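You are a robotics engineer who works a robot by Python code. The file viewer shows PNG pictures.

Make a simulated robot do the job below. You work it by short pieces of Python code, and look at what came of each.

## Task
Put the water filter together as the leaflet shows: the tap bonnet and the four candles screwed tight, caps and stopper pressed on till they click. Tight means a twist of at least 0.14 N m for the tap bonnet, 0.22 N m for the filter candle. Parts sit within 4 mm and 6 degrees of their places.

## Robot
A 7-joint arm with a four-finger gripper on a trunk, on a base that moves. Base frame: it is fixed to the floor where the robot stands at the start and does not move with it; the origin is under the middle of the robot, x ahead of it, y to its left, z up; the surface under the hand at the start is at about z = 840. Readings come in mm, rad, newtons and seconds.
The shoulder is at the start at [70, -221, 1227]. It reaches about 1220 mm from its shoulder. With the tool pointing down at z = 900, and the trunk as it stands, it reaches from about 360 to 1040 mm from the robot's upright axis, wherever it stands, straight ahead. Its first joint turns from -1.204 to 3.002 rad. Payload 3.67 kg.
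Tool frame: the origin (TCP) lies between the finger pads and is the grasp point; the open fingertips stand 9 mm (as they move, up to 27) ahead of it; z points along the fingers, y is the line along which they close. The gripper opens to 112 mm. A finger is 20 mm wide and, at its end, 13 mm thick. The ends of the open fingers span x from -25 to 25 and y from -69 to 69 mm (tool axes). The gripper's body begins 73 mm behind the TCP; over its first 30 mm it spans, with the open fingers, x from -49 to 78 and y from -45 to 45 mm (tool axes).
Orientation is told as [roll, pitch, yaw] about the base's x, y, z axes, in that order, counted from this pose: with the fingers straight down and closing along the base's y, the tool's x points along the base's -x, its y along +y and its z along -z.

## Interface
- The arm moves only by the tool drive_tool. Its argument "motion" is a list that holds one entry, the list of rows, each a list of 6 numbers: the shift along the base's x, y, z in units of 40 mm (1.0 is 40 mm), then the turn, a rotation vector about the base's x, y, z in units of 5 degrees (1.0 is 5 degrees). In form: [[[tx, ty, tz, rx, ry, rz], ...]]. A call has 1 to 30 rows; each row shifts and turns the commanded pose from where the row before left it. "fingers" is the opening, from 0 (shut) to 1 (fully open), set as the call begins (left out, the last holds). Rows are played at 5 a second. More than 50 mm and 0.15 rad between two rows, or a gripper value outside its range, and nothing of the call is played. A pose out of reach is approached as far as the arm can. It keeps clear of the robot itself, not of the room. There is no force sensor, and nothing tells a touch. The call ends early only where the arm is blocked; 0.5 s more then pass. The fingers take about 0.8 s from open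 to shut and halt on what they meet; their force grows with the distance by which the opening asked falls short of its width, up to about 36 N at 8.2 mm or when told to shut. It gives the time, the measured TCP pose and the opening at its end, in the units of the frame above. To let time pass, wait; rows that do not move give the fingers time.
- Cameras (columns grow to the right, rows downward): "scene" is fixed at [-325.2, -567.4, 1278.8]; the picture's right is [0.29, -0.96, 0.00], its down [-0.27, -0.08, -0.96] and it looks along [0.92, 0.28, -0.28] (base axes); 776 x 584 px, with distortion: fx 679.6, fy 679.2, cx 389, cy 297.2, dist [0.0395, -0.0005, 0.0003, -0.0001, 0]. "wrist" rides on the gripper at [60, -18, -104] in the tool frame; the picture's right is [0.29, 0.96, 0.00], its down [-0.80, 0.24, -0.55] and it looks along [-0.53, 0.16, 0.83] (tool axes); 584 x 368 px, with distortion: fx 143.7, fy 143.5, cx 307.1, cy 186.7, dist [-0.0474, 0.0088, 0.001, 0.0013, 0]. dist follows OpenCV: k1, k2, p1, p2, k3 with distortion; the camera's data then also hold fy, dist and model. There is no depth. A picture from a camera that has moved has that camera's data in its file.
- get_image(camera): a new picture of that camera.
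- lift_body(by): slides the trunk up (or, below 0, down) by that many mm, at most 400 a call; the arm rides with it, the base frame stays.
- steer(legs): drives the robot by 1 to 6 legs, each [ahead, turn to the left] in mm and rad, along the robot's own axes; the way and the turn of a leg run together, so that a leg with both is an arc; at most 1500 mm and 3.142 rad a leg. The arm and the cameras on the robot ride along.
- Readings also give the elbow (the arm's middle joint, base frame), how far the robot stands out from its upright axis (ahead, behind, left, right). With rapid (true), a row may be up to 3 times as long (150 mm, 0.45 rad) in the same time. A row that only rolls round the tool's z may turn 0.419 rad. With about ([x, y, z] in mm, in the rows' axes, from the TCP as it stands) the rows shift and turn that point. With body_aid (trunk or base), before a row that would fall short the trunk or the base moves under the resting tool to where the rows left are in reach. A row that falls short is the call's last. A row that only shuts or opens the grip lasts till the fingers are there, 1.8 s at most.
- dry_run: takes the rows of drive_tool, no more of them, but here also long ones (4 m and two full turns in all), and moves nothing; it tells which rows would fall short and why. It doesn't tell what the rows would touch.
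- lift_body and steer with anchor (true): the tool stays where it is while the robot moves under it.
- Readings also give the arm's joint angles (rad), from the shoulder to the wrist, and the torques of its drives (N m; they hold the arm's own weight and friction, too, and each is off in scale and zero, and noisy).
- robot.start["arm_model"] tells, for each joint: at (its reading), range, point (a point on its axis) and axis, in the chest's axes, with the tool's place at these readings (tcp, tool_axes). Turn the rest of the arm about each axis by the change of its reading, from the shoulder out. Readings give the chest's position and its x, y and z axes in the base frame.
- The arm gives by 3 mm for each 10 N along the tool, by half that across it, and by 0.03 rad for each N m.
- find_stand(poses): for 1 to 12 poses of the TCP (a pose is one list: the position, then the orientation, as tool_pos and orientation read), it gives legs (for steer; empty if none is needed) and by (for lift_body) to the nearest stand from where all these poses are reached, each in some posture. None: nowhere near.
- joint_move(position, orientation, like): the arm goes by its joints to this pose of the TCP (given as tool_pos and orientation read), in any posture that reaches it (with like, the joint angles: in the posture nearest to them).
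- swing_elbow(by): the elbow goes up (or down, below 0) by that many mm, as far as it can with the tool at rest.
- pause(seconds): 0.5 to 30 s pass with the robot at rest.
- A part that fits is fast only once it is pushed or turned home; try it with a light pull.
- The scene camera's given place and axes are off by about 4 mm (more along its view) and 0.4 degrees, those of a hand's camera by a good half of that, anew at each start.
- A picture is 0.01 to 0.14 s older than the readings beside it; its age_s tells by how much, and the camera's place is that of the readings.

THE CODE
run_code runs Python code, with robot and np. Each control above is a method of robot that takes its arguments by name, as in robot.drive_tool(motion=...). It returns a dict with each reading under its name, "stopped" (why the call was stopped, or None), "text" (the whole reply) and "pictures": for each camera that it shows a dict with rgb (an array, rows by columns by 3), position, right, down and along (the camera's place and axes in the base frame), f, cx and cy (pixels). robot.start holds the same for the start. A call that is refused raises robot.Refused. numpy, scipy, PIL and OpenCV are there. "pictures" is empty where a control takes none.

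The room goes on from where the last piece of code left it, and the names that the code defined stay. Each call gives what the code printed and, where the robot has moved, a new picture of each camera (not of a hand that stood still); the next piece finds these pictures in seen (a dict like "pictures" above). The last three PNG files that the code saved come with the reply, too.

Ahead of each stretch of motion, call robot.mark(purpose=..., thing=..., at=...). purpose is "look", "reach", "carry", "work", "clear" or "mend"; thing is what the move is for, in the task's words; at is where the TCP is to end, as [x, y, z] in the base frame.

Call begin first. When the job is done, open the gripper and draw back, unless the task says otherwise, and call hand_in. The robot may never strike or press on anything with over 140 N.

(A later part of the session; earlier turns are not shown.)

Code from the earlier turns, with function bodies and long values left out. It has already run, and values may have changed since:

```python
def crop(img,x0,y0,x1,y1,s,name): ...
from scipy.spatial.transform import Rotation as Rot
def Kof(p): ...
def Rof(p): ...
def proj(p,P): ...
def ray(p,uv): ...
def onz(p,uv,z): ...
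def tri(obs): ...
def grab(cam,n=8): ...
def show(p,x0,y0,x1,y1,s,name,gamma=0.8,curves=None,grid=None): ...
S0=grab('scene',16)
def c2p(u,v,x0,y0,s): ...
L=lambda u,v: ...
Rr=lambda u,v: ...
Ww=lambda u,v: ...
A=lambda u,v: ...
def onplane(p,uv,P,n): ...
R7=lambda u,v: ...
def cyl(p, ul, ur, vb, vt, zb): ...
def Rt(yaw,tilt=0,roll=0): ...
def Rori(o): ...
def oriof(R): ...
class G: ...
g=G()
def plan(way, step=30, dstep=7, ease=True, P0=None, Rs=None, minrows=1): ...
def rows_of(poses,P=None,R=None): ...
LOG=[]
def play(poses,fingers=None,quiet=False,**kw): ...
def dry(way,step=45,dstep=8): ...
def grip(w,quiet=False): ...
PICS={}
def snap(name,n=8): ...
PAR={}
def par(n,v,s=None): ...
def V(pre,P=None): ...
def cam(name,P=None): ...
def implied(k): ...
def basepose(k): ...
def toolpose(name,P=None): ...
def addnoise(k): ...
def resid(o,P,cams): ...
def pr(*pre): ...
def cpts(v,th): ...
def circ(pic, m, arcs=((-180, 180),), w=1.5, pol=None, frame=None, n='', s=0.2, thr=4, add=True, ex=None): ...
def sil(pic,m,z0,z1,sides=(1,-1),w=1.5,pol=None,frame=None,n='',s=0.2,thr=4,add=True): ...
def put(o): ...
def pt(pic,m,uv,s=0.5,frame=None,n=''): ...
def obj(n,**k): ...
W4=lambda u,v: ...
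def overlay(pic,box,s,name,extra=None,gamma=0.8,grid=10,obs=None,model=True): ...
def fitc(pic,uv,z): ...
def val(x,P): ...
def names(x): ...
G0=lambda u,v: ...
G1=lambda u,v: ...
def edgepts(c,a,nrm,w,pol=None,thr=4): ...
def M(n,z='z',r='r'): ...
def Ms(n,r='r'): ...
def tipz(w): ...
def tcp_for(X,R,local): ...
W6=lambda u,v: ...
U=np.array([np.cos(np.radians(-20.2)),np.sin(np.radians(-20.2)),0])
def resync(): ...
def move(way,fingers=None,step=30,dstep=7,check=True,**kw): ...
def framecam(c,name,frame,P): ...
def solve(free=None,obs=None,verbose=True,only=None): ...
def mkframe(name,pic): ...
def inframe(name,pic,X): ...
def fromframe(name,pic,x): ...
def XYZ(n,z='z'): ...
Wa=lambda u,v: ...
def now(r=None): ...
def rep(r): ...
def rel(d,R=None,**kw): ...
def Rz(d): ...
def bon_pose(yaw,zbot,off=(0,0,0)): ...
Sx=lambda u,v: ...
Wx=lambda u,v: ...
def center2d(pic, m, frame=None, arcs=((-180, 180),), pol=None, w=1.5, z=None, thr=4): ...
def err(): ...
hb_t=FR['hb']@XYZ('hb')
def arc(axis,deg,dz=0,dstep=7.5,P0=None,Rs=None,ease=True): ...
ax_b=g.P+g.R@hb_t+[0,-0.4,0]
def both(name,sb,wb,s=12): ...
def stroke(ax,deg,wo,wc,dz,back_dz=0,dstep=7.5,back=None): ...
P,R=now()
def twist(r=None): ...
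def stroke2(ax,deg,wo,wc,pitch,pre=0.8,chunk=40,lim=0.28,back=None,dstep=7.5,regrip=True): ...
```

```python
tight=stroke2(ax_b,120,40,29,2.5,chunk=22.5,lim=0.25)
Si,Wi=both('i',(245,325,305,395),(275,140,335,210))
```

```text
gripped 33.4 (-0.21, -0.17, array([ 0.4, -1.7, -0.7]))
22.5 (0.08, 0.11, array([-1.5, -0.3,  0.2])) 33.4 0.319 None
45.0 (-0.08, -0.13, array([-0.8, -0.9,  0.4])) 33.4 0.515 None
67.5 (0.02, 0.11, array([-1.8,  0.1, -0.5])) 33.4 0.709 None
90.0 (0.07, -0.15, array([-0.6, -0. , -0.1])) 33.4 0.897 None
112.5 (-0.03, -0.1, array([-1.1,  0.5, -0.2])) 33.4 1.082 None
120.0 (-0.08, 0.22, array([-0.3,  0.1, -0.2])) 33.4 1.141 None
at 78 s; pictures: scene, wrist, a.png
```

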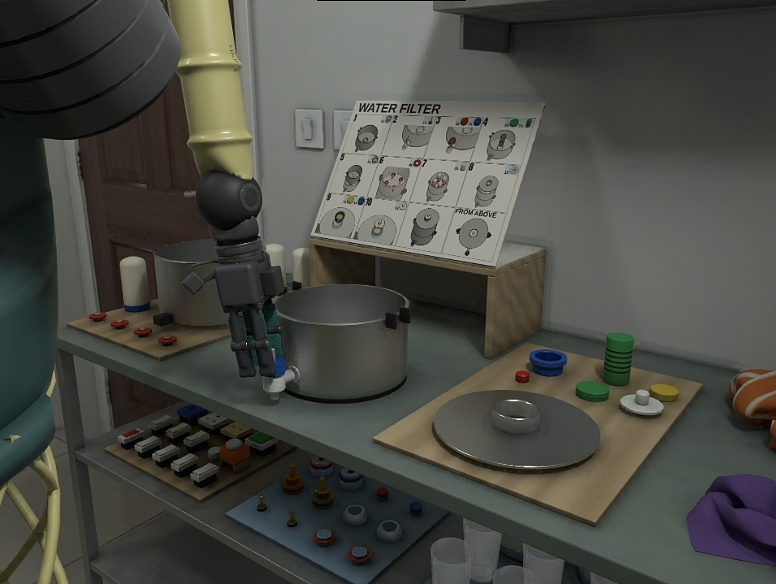

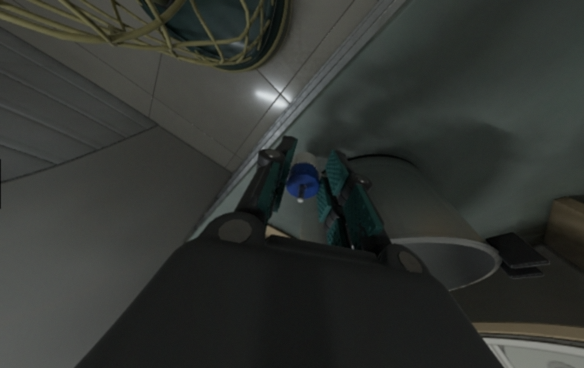

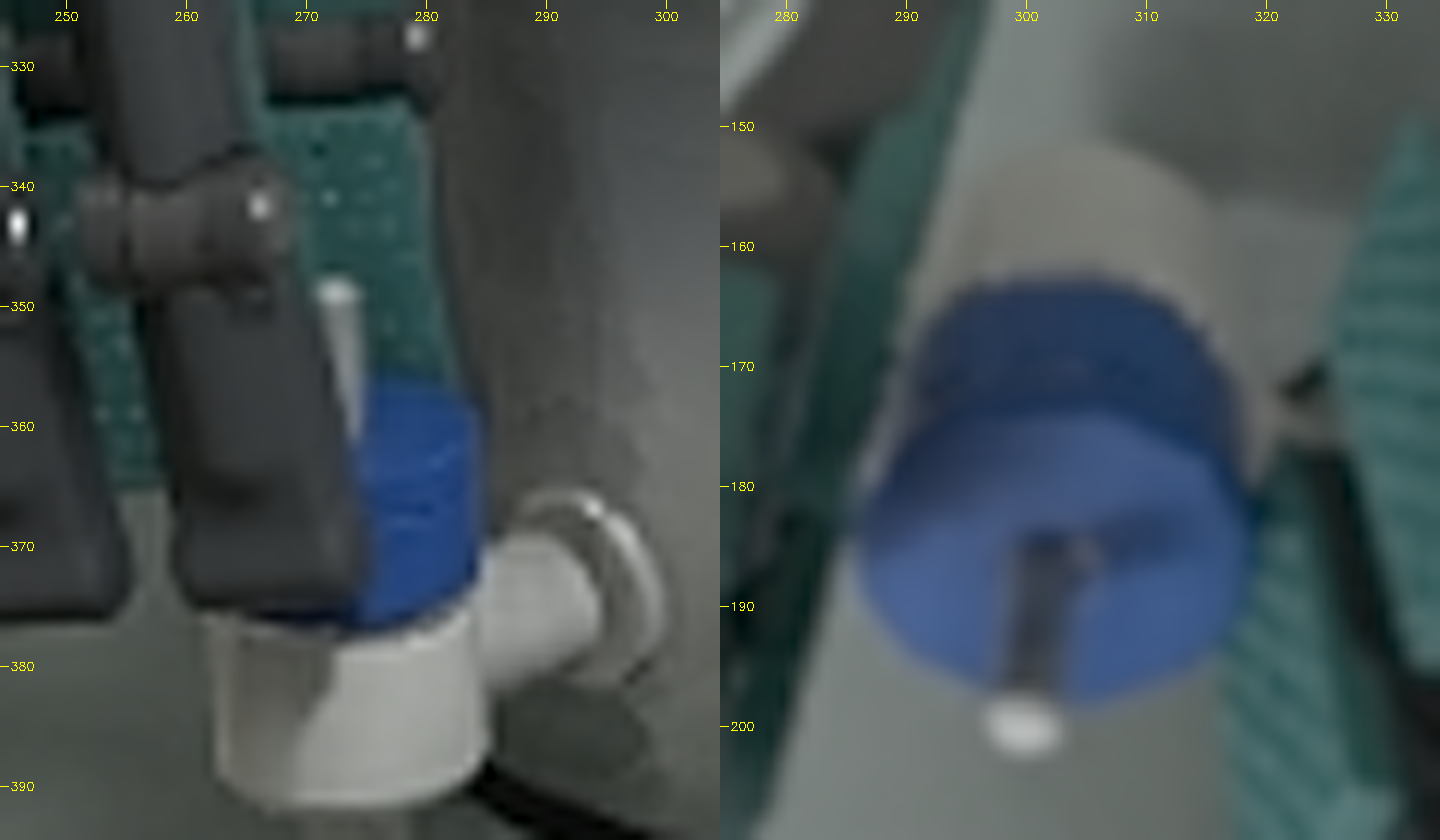

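```python
for k in 'efghi':
    im=PICS['S'+k]['rgb']; b=im[...,2]-im[...,1]
    top=b[349:361,276:281].mean(1); lo,hi=top[:3].mean(),top[-3:].mean(); t=361-0.5-np.clip((top-lo)/(hi-lo),0,1).sum()
    b=im[...,2]-im[...,0]; bot=b[370:383,276:280].mean(1); hi,lo=bot[:3].mean(),bot[-3:].mean(); u=370-0.5+np.clip((bot-lo)/(hi-lo),0,1).sum()
    print(k,round(t,2),round(u,2))
c=cam('Si'); 
for z in (905,907,909,911): print(z,proj(c,[XYZ('tap')*[1,1,0]+[0,0,z]+16*np.array([.97,.25,0])]))
for z in (886,887,888,889,890): print(z,proj(c,[XYZ('tap')*[1,1,0]+[0,0,z]-16*np.array([.72,.69,0])]))
show(S0,258,360,292,394,20,'b.png',grid=5); show(Si,258,350,292,394,20,'a.png',grid=5)
```

```text
e 354.45 374.17
f 354.98 374.81
g 355.36 375.32
h 355.69 375.79
i 356.09 376.27
905 [[275.1 359.5]]
907 [[275.1 358.2]]
909 [[275.  356.9]]
911 [[274.9 355.7]]
886 [[277. 380.]]
887 [[276.9 379.3]]
888 [[276.9 378.7]]
889 [[276.9 378. ]]
890 [[276.9 377.4]]
at 78 s; pictures: b.png, a.png
```

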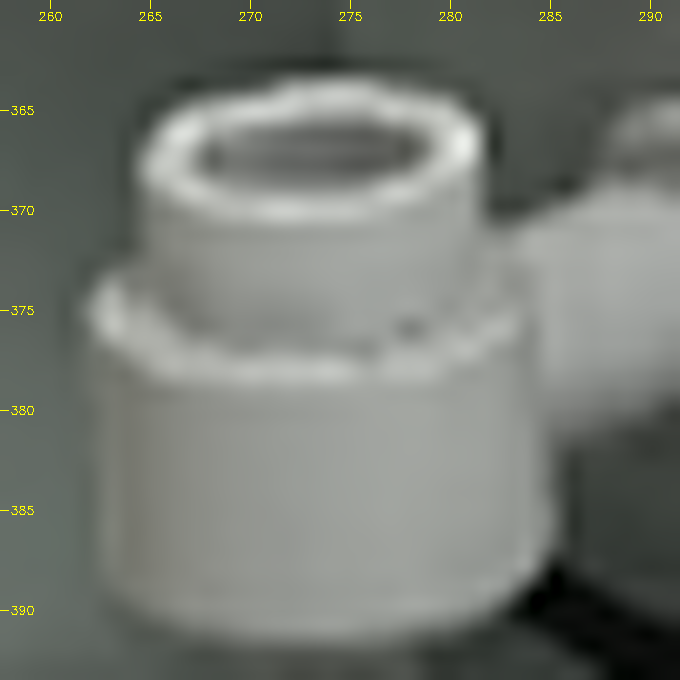

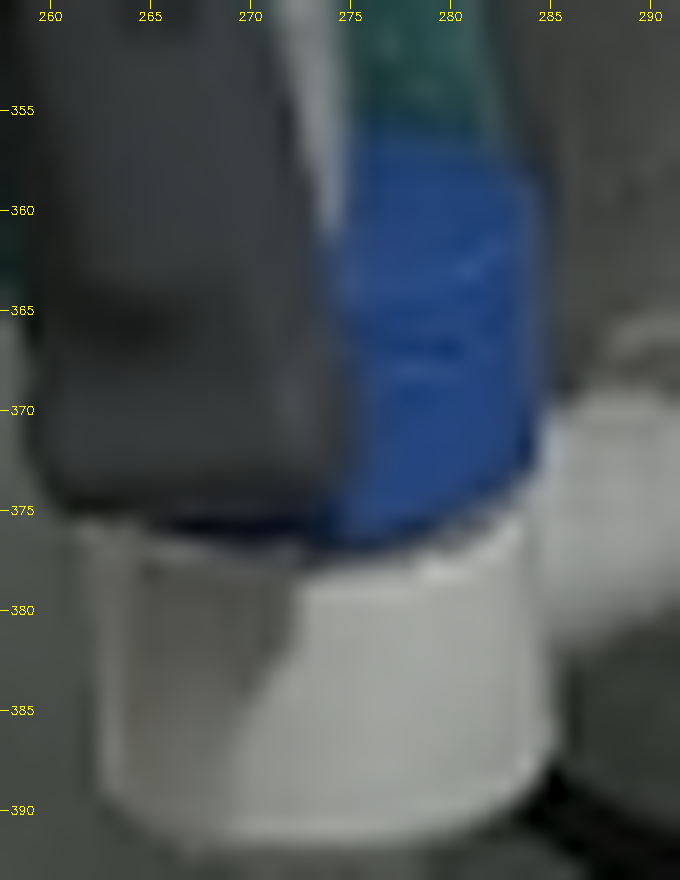

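```python
def bh(S):
    im=S['rgb']; b=im[...,2]-im[...,0]; bot=b[370:384,276:280].mean(1); hi,lo=bot[:3].mean(),bot[-3:].mean(); return round(370-0.5+np.clip((bot-lo)/(hi-lo),0,1).sum(),2)
for i in range(3):
    tight=stroke2(ax_b,120,40,29,2.0,chunk=60,lim=0.25)
    print('height row',bh(grab('scene',6)))
    if tight: break
Sj,Wj=both('j',(245,325,305,395),(275,140,335,210))
```

```text
gripped 33.2 (0.06, -0.08, array([ 0. , -0.4, -1. ]))
60 (0.08, 0.19, array([-1.1, -0.9, -0.4])) 33.2 0.646 None
120 (-0.11, 0.08, array([-0.6,  0.6, -0.6])) 33.2 1.143 None
height row 376.74
gripped 34.1 (-0.01, 0.12, array([-0.6, -1. , -0.1]))
60 (-0.04, 0.13, array([-0.9, -0.3, -0.1])) 34.1 0.642 None
120 (0.03, 0.06, array([-0.9, -0.2,  1.2])) 34.1 1.14 None
height row 377.17
gripped 33.6 (0.03, 0.11, array([-0.3, -0.6,  1.2]))
60 (0.07, 0.12, array([-1. , -1. ,  1.1])) 33.0 0.658 None
120 (-0.05, 0.13, array([-1. ,  0.3,  1.7])) 33.0 1.155 None
height row 377.54
at 104 s; pictures: scene, wrist, a.png
```

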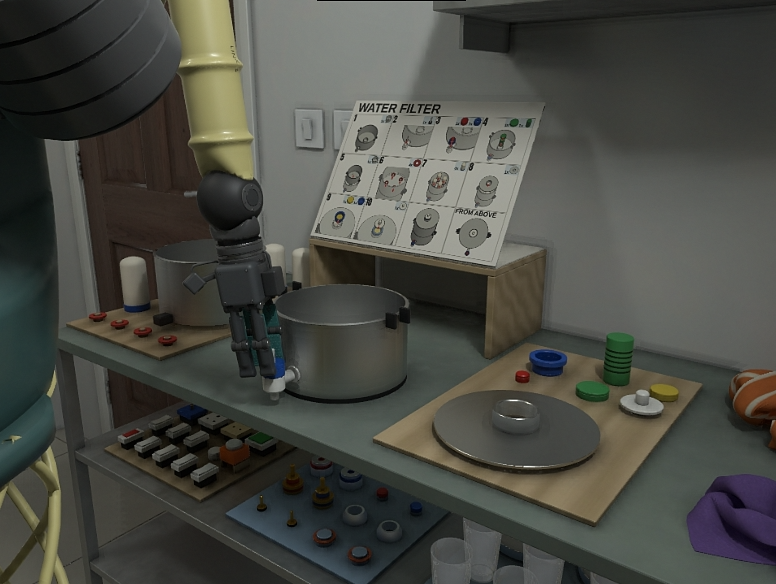

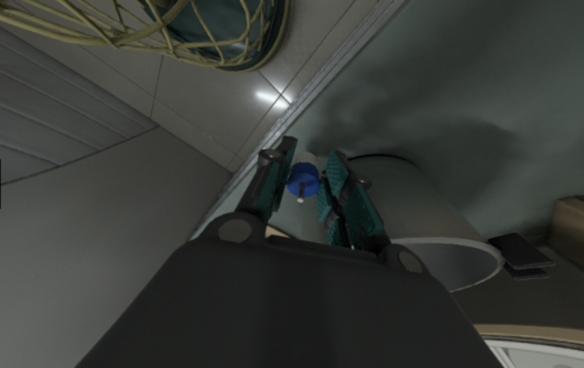

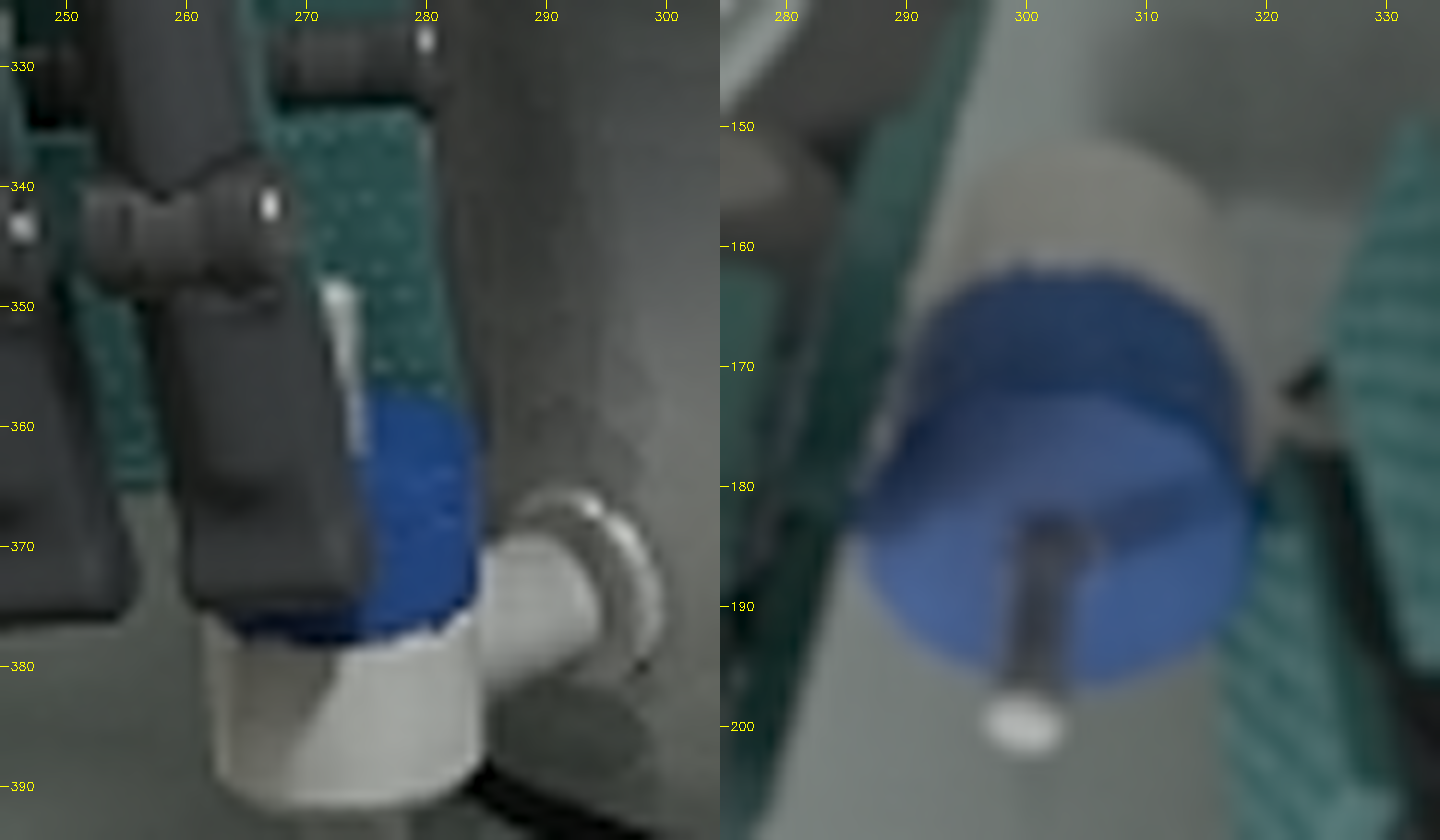

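```python
for l in LOG[-42:]: print(l['time_s'],round(l['cP'][2],1),l['tool_pos'][2],round(l['tool_pos'][2]-l['cP'][2],1),l['opening'],l['joint torques'],l['chest position'][2])
print(g.last['text'])
```

```text
39.2 926.9 929.3 2.4 34.0 [28.91, 7.29, -4.18, 1.69, 0.06, 1.17, -0.02] 1327.2
40.1 926.9 925.6 -1.3 39.9 [32.3, 7.14, -1.64, 1.49, 0.1, 0.47, 0.01] 1327.1
43.7 927.9 926.6 -1.3 39.9 [32.4, 5.23, -1.01, 1.59, 0.07, 0.59, -0.03] 1328.0
44.3 927.9 926.2 -1.7 33.3 [32.52, 6.2, -2.08, 2.84, 0.13, 0.43, 0.08] 1328.0
48.1 926.1 925.6 -0.5 33.3 [29.95, 6.03, -3.16, 1.46, 0.28, 0.34, 0.07] 1327.4
48.7 926.1 924.5 -1.6 40.1 [32.51, 7.42, -1.22, 1.46, 0.01, 0.62, 0.0] 1327.5
52.3 926.9 926.4 -0.5 40.1 [32.37, 3.91, -1.48, 2.16, 0.12, 0.66, 0.04] 1327.2
53.1 926.9 926.4 -0.5 33.5 [31.05, 4.03, 0.54, 1.77, -0.19, 1.1, -0.1] 1327.2
54.8 925.7 926.2 0.5 33.5 [32.81, 5.12, -1.49, -0.57, 0.37, 1.19, 0.11] 1327.2
56.4 925.4 924.4 -1.0 33.5 [31.97, 6.71, -3.81, 1.64, 0.28, 1.02, 0.05] 1327.9
58.2 925.1 925.8 0.7 33.3 [32.13, 7.96, -3.45, 0.09, 0.06, 0.78, -0.05] 1327.9
58.7 925.1 923.5 -1.6 39.5 [32.53, 7.66, -0.54, 0.62, -0.18, 0.44, -0.04] 1326.7
62.3 925.9 925.3 -0.6 39.5 [31.91, 4.2, -1.36, 1.31, 0.16, 0.62, 0.06] 1326.0
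62.8 925.9 925.2 -0.7 34.0 [33.22, 4.25, -0.34, 2.14, 0.01, 0.78, -0.12] 1326.0
63.9 924.8 925.8 1.0 34.0 [31.75, 5.51, -1.63, 0.58, 0.18, 1.13, 0.04] 1326.1
65.1 924.6 925.1 0.5 34.0 [31.61, 7.58, -1.51, 1.54, 0.26, 0.93, 0.09] 1326.0
66.2 924.4 925.7 1.3 34.0 [31.56, 6.95, -1.95, 0.89, 0.24, 0.96, -0.04] 1326.0
67.6 924.2 924.1 -0.1 34.0 [31.76, 7.86, -3.2, 0.0, 0.1, 1.3, 0.04] 1326.0
68.1 924.2 923.7 -0.5 40.6 [32.94, 7.53, -0.27, 1.19, -0.16, 0.49, -0.15] 1326.0
71.7 925.0 925.6 0.6 40.6 [31.77, 4.38, -1.55, 2.6, -0.05, 0.56, -0.04] 1327.8
72.5 925.0 925.3 0.3 33.4 [31.6, 4.66, -1.21, 1.85, -0.14, 0.49, -0.21] 1327.8
73.5 924.1 924.7 0.6 33.4 [30.31, 6.1, -1.2, 2.32, -0.3, 0.83, 0.08] 1327.8
74.4 923.9 925.5 1.6 33.4 [29.89, 5.85, -0.06, 1.02, -0.14, 0.9, -0.08] 1327.3
75.2 923.8 924.5 0.7 33.4 [29.77, 5.89, -0.39, 2.0, -0.14, 0.38, 0.02] 1327.2
76.2 923.6 924.5 0.9 33.4 [31.38, 6.36, -0.92, 0.87, 0.2, 0.58, 0.07] 1327.5
77.2 923.4 923.5 0.1 33.4 [29.8, 7.14, 0.49, 0.04, -0.04, 0.39, -0.03] 1327.1
77.7 923.4 924.4 1.0 33.4 [32.38, 7.91, -0.85, -0.3, -0.33, 0.83, -0.08] 1326.9
78.4 923.4 923.1 -0.3 39.6 [31.3, 8.62, -0.85, 1.0, -0.13, 0.48, 0.03] 1327.0
81.9 924.2 923.9 -0.3 39.6 [30.79, 4.44, -0.88, 2.86, 0.11, 0.71, 0.06] 1327.4
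82.5 924.2 923.0 -1.2 33.2 [31.21, 4.52, -0.65, 1.41, -0.1, 0.54, 0.06] 1327.4
84.5 923.1 923.3 0.2 33.2 [30.89, 7.26, -1.92, 2.09, 0.13, 0.62, 0.08] 1327.4
86.3 922.7 922.5 -0.2 33.2 [32.08, 6.82, -2.56, -0.45, 0.08, 1.05, -0.11] 1327.4
87.0 922.7 922.5 -0.2 39.6 [31.67, 8.38, -0.26, 1.25, -0.09, 0.66, -0.11] 1328.3
90.5 923.5 923.8 0.3 39.6 [32.56, 4.55, -1.55, 2.48, 0.06, 0.81, 0.04] 1328.0
91.1 923.5 923.9 0.4 34.1 [31.44, 5.17, -0.91, 2.69, 0.03, 0.61, -0.01] 1328.0
93.1 922.4 922.8 0.4 34.1 [31.06, 5.68, -1.97, 2.37, 0.16, 0.8, -0.04] 1328.1
95.1 922.1 924.0 1.9 34.1 [32.8, 7.05, -2.53, 0.71, 0.08, 1.13, 0.03] 1328.0
95.9 922.1 923.9 1.8 40.7 [32.86, 7.57, -1.18, 0.56, 0.03, 0.4, 0.1] 1328.0
99.5 922.9 925.0 2.1 40.7 [31.8, 4.37, -1.03, 2.01, 0.12, 0.48, -0.01] 1327.6
100.3 922.9 924.8 1.9 33.6 [33.86, 4.83, -1.76, 1.39, 0.05, 0.8, 0.03] 1327.6
102.3 921.7 923.3 1.6 33.0 [32.54, 7.35, 0.34, 1.91, -0.2, 0.64, 0.07] 1327.6
104.2 921.4 924.2 2.8 33.0 [32.15, 8.96, -1.63, -1.06, 0.15, 0.91, -0.05] 1327.6
time_s: 104.2
tool_pos: [489.0, -132.7, 924.2]
orientation: [0.001, -0.141, -1.429]
opening: 33.0
joint angles: [2.283, -0.318, 0.129, 2.318, 0.6, 0.056, 1.155]
joint torques: [32.15, 8.96, -1.63, -1.06, 0.15, 0.91, -0.05]
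elbow: [465.4, -52.1, 1620.9]
joints allow a turn about the tool's z of: [2.793, 0.0]
trunk travel left (down, up): [-775.0, 65.0]
robot x, y, heading: [-0.4, -3.5, 0.003]
stands out: [565.0, 280.0, 300.0, 306.0]
chest position: [-0.7, 0.1, 1327.6]
chest axes: [[1.0, -0.0001, 0.0], [0.0001, 1.0, 0.0001], [0.0, -0.0001, 1.0]]
at 104 s; pictures: none, as the robot has not moved
```

```python
for i in range(2):
    tight=stroke2(ax_b,120,40,29,2.0,chunk=30,lim=0.22,pre=0)
    print('height row',bh(grab('scene',6)))
    if tight: break
Sk,Wk=both('k',(245,325,305,395),(275,140,335,210))
```

```text
gripped 33.2 (0.01, -0.1, array([-0.9, -1.4,  1.5]))
30 (0.03, 0.14, array([-0.7, -0.8,  2.1])) 33.2 0.379 None
60 (0.03, 0.05, array([-2.2, -0.8,  0.8])) 33.2 0.641 None
90 (0.06, 0.04, array([-1.2,  0.6,  1.5])) 33.2 0.892 None
120 (0.11, 0.16, array([ 0. , -0.1,  1.3])) 33.2 1.138 None
height row 377.85
gripped 33.5 (0.02, 0.02, array([ 0. , -0.5,  2.4]))
30 (0.22, 0.34, array([-1.5, -0.6,  2.4])) 33.5 0.367 None
60 (0.12, 0.43, array([-0.7, -0. ,  2.4])) 32.6 0.627 None
90 (0.11, 0.36, array([ 0.3, -0.1,  2.9])) 33.7 0.883 None
120 (-0.05, -0.08, array([-0.7, -1. ,  2.2])) 33.6 1.131 None
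height row 377.86
at 124 s; pictures: scene, wrist, a.png
```

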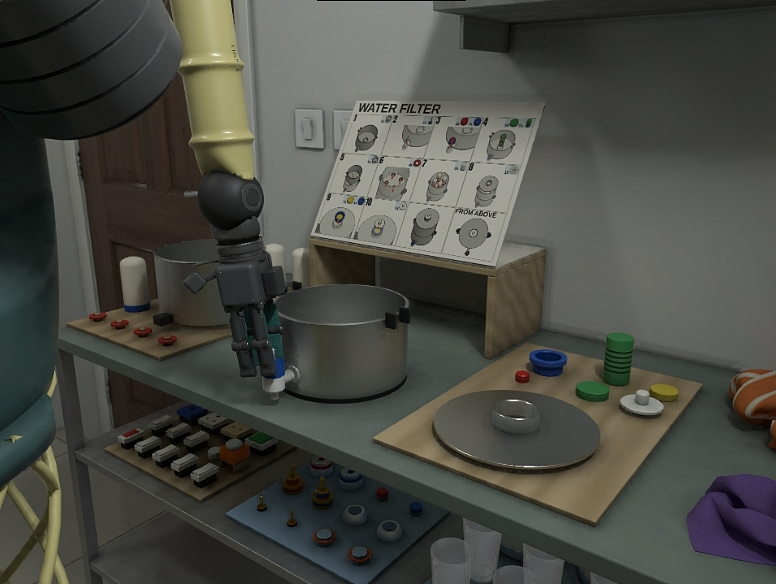

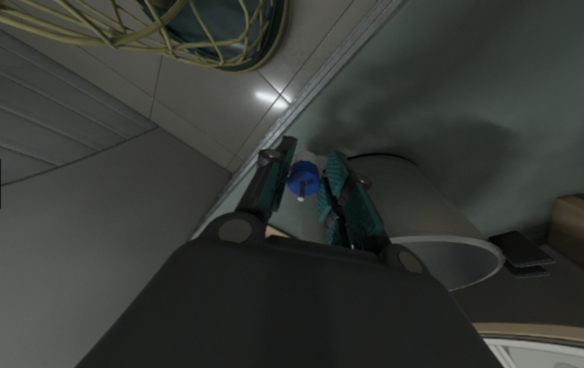

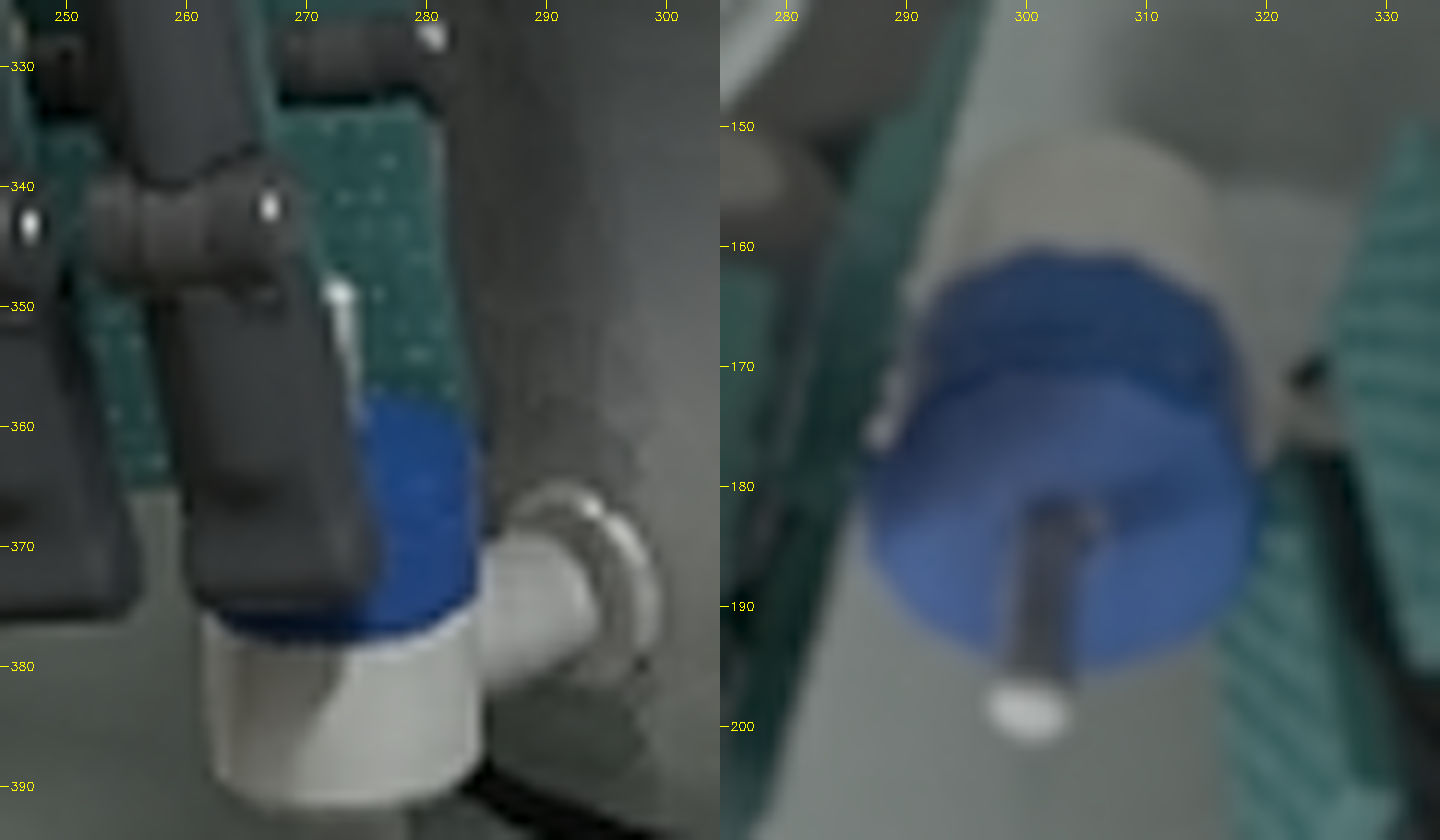

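```python
r=grip(15,quiet=True); print(r['opening'],twist())
for i in range(2):
    r=play(arc(ax_b,-6,0,dstep=3,ease=False),quiet=True); print(r['opening'],twist(),r['joint torques'],r['joint angles'])
print('height row',bh(grab('scene',6)))
```

```text
33.2 (-0.02, -0.25, array([-0.4, -0.8,  2.3]))
33.2 (0.3, 0.79, array([0.5, 0.1, 3.5])) [35.44, 4.37, 1.38, -2.32, 0.21, 1.04, 0.3] [2.239, -0.08, 0.251, 2.307, 1.445, 0.291, 0.307]
33.7 (0.71, 1.0, array([-0.3, -0.3,  3.2])) [35.59, 5.12, 2.23, -1.17, 0.13, 1.23, 0.71] [2.236, -0.066, 0.253, 2.299, 1.517, 0.293, 0.328]
height row 376.87
at 128 s; pictures: scene, wrist
```

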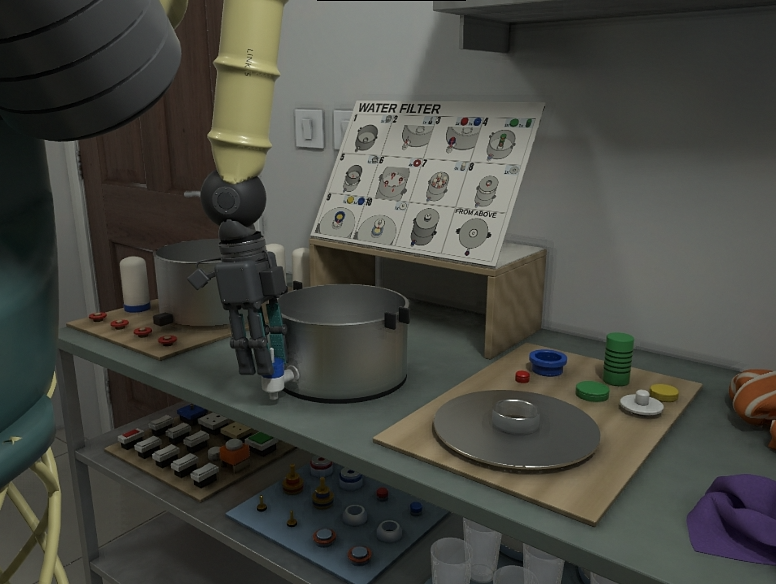

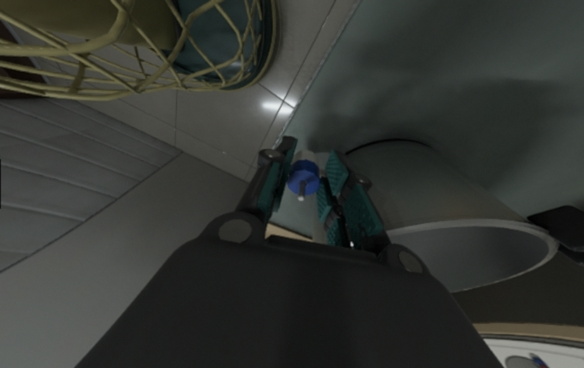

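```python
robot.mark(purpose='clear',thing='tap bonnet',at=[485,-135,1000])
r=play(arc(ax_b,3,-2.0,ease=False),quiet=True); print(twist())
r=grip(38); print('height row',bh(grab('scene',6)))
Pn=g.P.copy(); Rn=g.R.copy()
r=move([(Pn-1.0*U+[0,0,16],Rn),(Pn-4*U+[0,0,50],Rz(14)@Rn),(Pn-2*U+[0,0,85],Rz(40)@Rn)],step=25)
Sl,Wl=both('l',(245,325,305,405),(275,110,335,190)); addnoise('l')
```

```text
(-0.15, -0.44, array([ 0.1, -0.6,  4.9]))
t 129.3 pos [ 492.5 -132.9  922.1] err [ 0.5 -0.4  4.1] rot err [-0.09, -0.14, 0.1] open 38.5 stopped None
   q [2.234, -0.07, 0.251, 2.302, 1.477, 0.295, 0.333] tq [33.75, 4.29, 2.54, 1.03, -0.14, 0.45, 0.02] elbow [499.3, -174.5, 1617.2] chest z 1325.8
height row 376.85
t 131.2 pos [ 489.3 -133.1 1005.7] err [-0.8 -1.3  2.7] rot err [0.4, -0.29, 0.19] open 38.5 stopped None
   q [2.449, -0.091, 0.251, 2.412, 1.435, 0.216, -0.304] tq [28.91, 4.72, 1.67, -2.14, 0.01, 0.59, -0.11] elbow [426.7, -166.5, 1702.2] chest z 1327.5
at 131 s; pictures: scene, wrist, a.png
```

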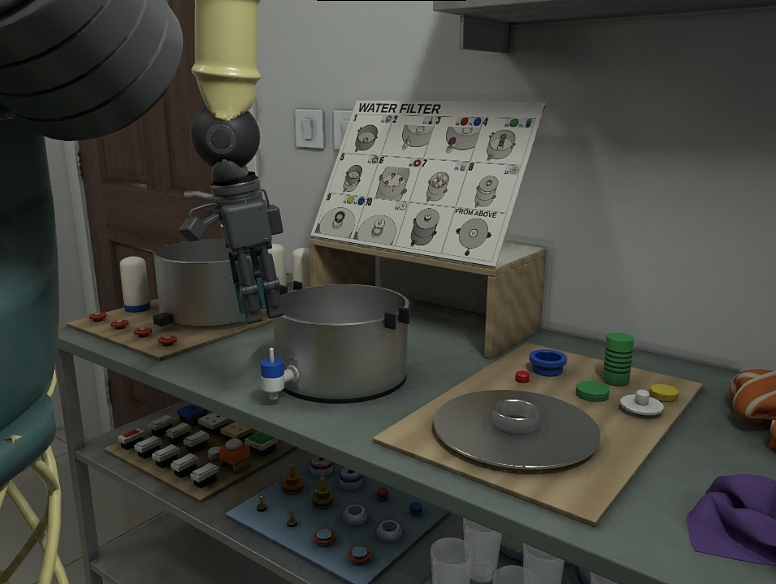

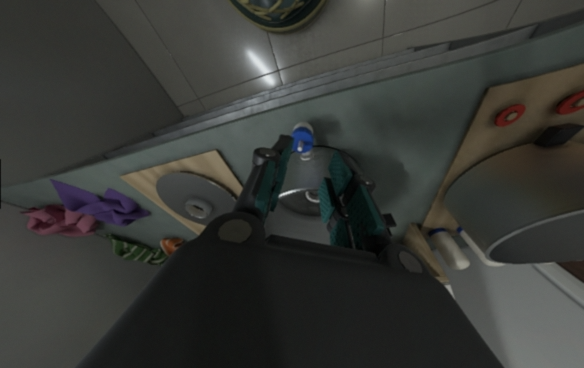

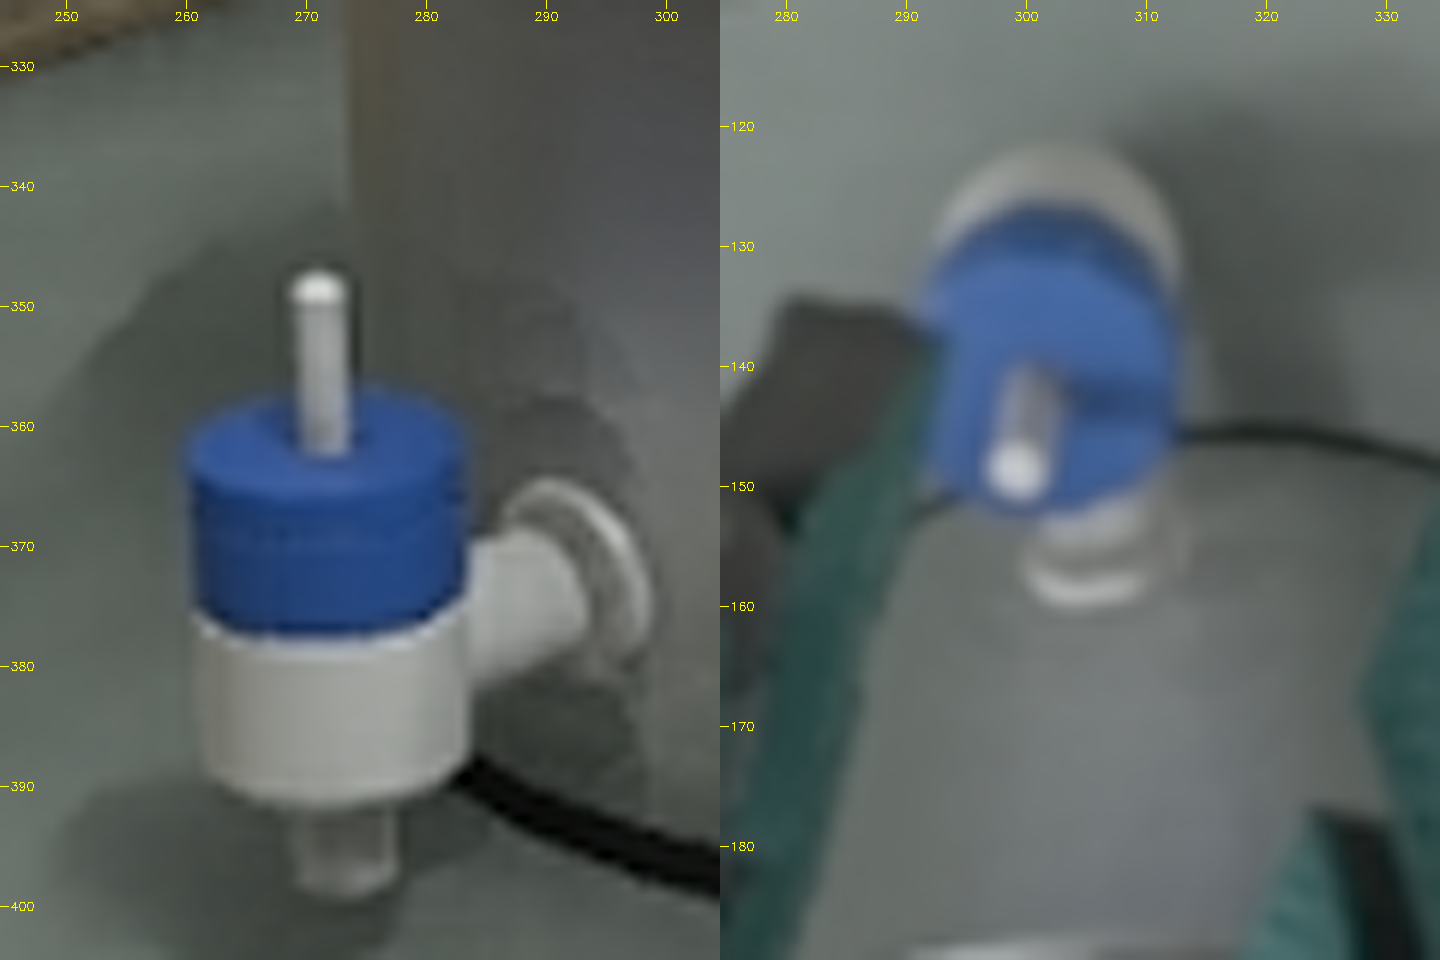

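```python
Sl_=lambda u,v:c2p(u,v,245,325,12); Wl_=lambda u,v:c2p(u-720,v,275,110,12)
print(tri([(cam('Sl'),Sl_(319,284)),(cam('Wl'),Wl_(1018,468))]))
def goto_true(way,**kw):
    e=err(); return move([(np.array(p,float)-e,r) for p,r in way],**kw)
Rr_=Rt(-34); Pr=np.array([PAR['red.x'],PAR['red.y'],850.5+26.7])
robot.mark(purpose='reach',thing='red cap',at=list(map(float,Pr)))
r=goto_true([([505,-200,1030],Rt(-48,5)),([610,-400,1020],Rr_),(Pr+[-5,8,75],Rr_),(Pr+[0,0,32],Rr_)],fingers=34,step=35)
Sm,Wm=both('m',(490,320,560,395),(270,130,340,205),10); addnoise('m')
for it in range(2):
    circ('Wm',M('red'),[(95,265)],pol=[-.3,1,1],w=2); sil('Wm',Ms('red'),849,856,pol=[-.3,1,1])
    solve(verbose=it==1,only='m')
pr('red','zb'); T,R=toolpose('Wm'); print(XYZ('red')-T,T-g.P)
```

```text
(array([ 490.5, -149. ,  928.7]), [0.86, 0.86])
t 134.8 pos [ 675.3 -487.2  909.8] err [-0.8 -0.5  3.3] rot err [0.32, -0.13, -0.21] open 34.5 stopped None
   q [2.18, 0.803, 0.178, 1.773, 1.99, 0.641, -2.091] tq [35.2, -15.76, 10.12, -4.8, 0.12, 0.33, -0.06] elbow [389.4, -591.3, 1505.8] chest z 1327.3
Wm:red.r 0.19; Wm:silred.r 0.08
red.x=674.99±0.32  red.y=-487.67±0.28  red.z=856.94±0.61  red.r=10.67±0.08
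zb=846.73±0.58
[ -0.7  -0.2 -53.2] [-0.4 -0.8  3.7]
at 135 s; pictures: scene, wrist, a.png
```

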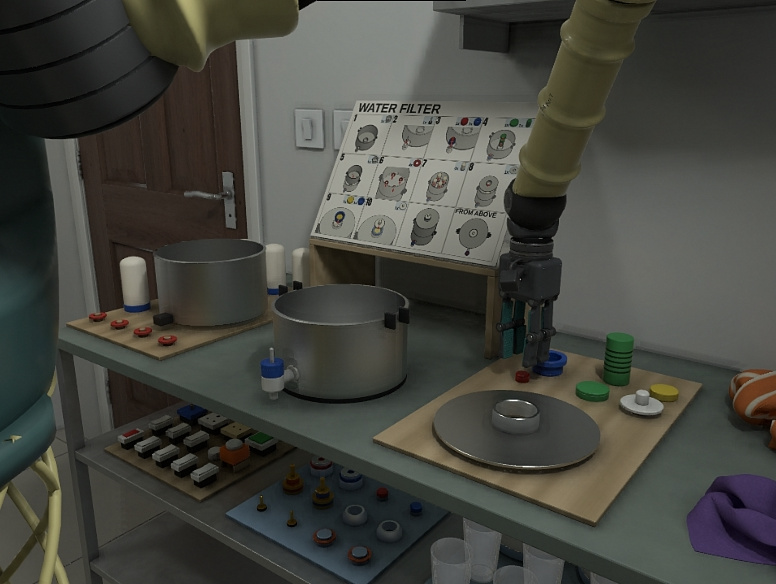

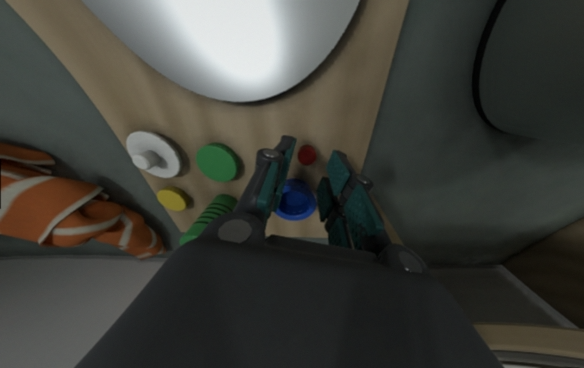

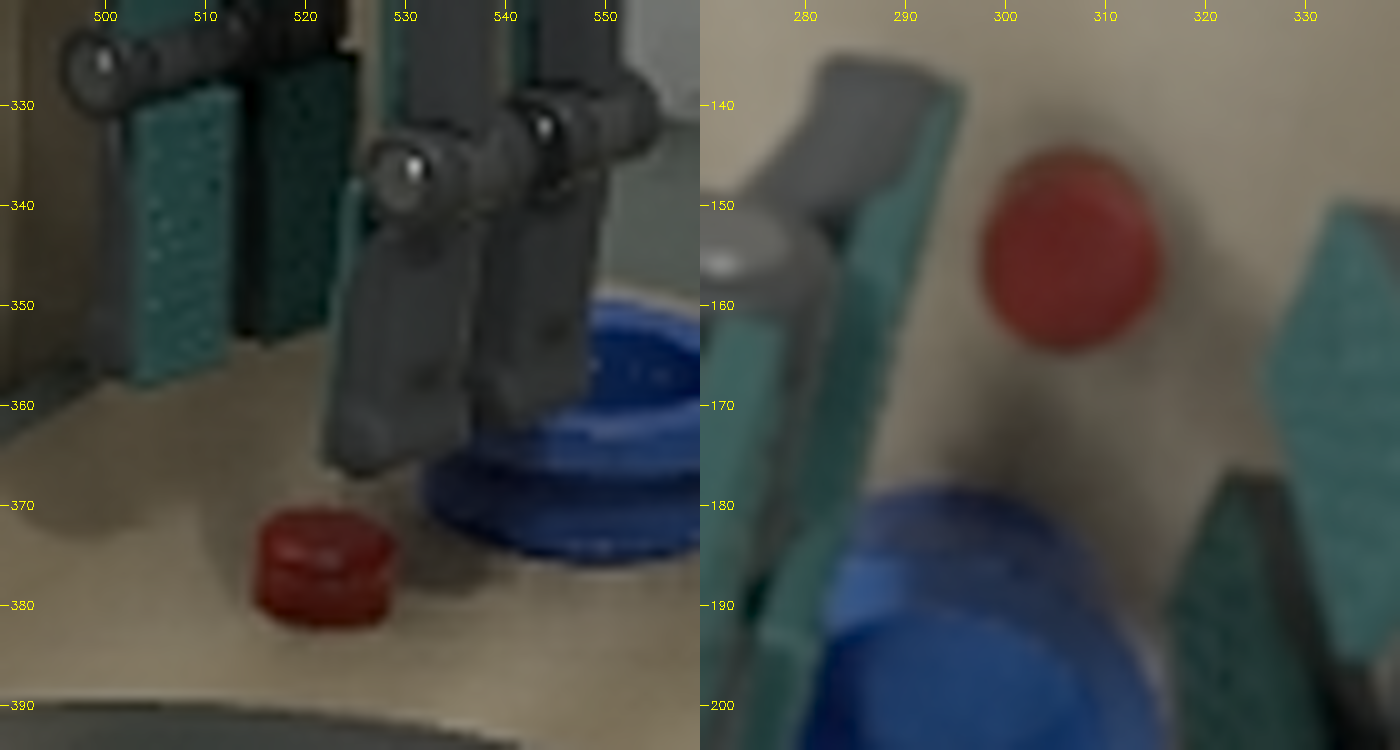

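```python
r=rel([-0.7,-0.2,-33.2],step=14,fingers=30)
r=grip(8)
Sn,Wn=both('n',(490,330,560,405),(270,140,340,215),10); addnoise('n')
pin2=np.array([490.5,-149.0,928.7])
R2=Rt(12); P2=pin2+[0,0,30+29.5]
dry([(g.P+[0,0,40],Rr_),([610,-390,1030],Rt(-15)),(P2+[0,-15,32],R2),(P2,R2),(P2-[0,0,42],R2)])
```

```text
t 136.1 pos [ 675.5 -487.7  875.7] err [ 0.1 -0.8  2.4] rot err [0.37, -0.14, -0.22] open 30.3 stopped None
   q [2.107, 0.791, 0.192, 1.744, 1.979, 0.595, -2.082] tq [37.39, -13.3, 10.03, -3.71, -0.13, 0.3, 0.01] elbow [409.5, -585.9, 1487.7] chest z 1327.4
t 136.7 pos [ 675.3 -487.4  876.2] err [-0.1 -0.5  2.9] rot err [0.39, -0.14, -0.22] open 19.1 stopped None
   q [2.108, 0.791, 0.192, 1.745, 1.979, 0.595, -2.082] tq [35.67, -13.03, 10.23, -3.9, -0.08, 0.29, 0.04] elbow [408.6, -586.0, 1487.3] chest z 1327.4
every row is in reach
at 137 s; pictures: scene, wrist, a.png
```

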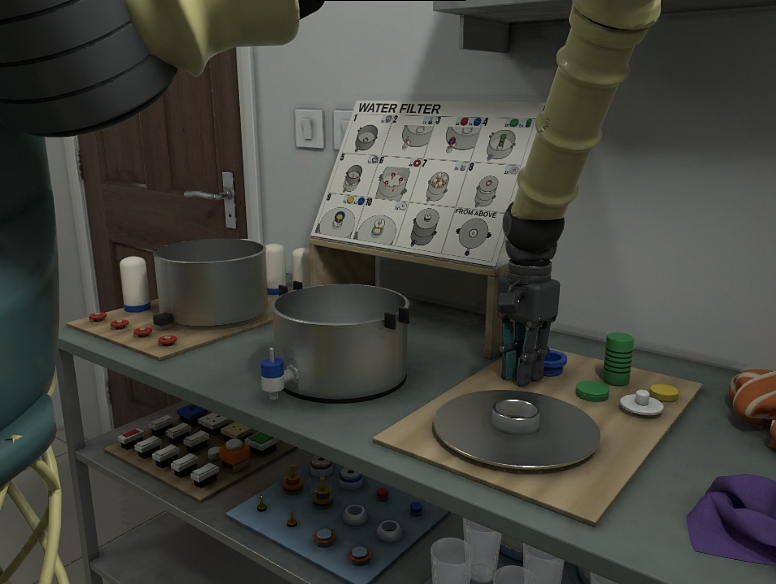

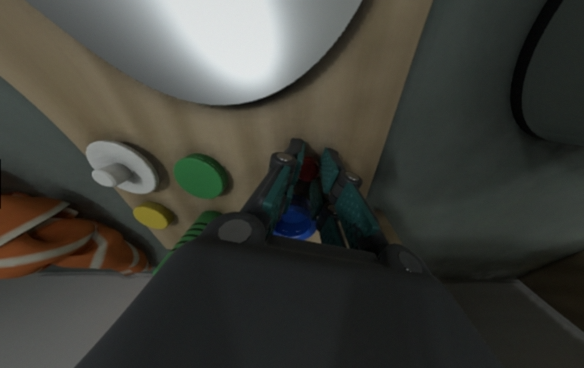

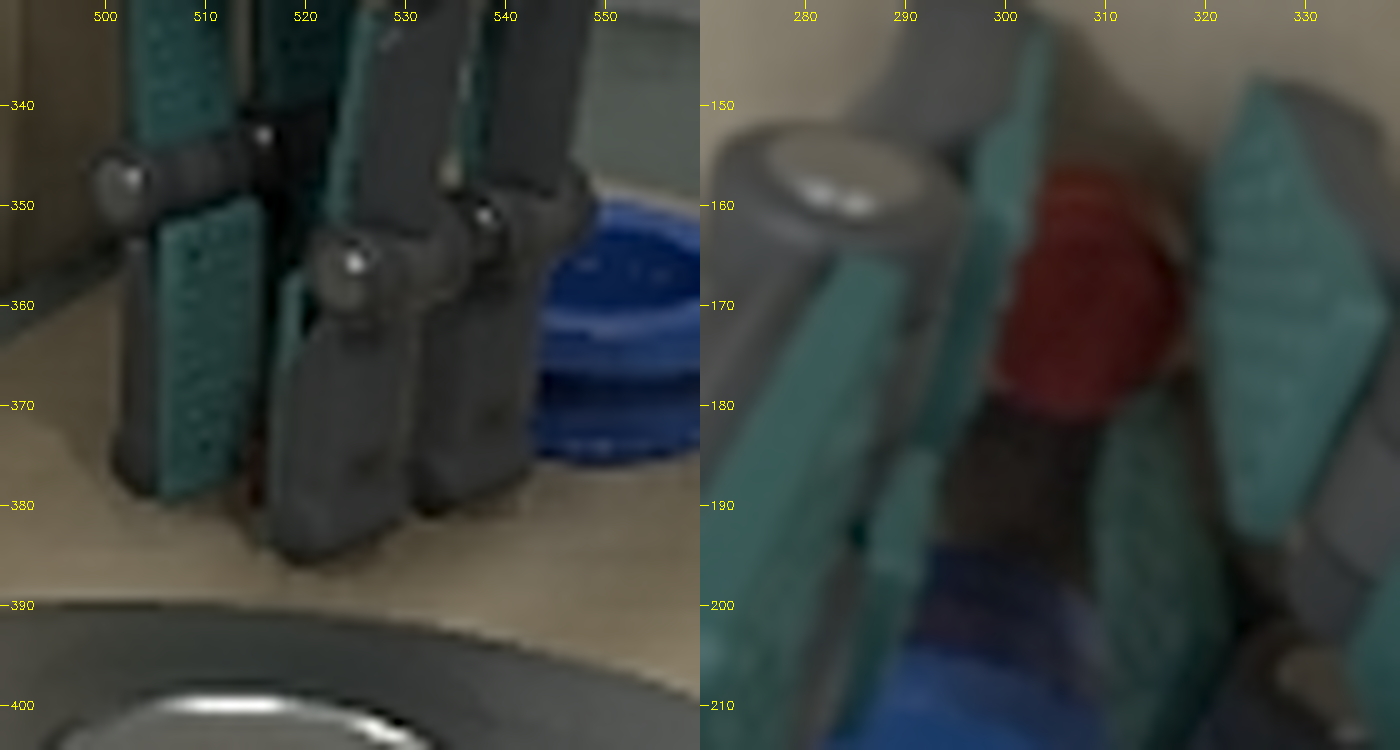

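```python
robot.mark(purpose='carry',thing='red cap',at=[490.5,-149,950])
P0_=now()[0]
r=goto_true([(P0_+[0,0,40],Rr_),([610,-390,1030],Rt(-15)),(P2+[0,-15,34],R2),(P2,R2)],step=35)
So,Wo=both('o',(245,295,305,395),(275,120,335,220),10); addnoise('o')
```

```text
t 140.5 pos [ 489.1 -149.6  988.4] err [-1.5 -1.1  3.1] rot err [0.44, 0.24, 0.02] open 19.1 stopped None
   q [2.295, 0.354, 0.386, 2.379, 1.555, 0.508, -1.751] tq [33.12, -3.93, 8.27, -1.25, 0.07, 0.36, 0.11] elbow [462.1, -389.1, 1629.0] chest z 1328.6
at 141 s; pictures: scene, wrist, a.png
```

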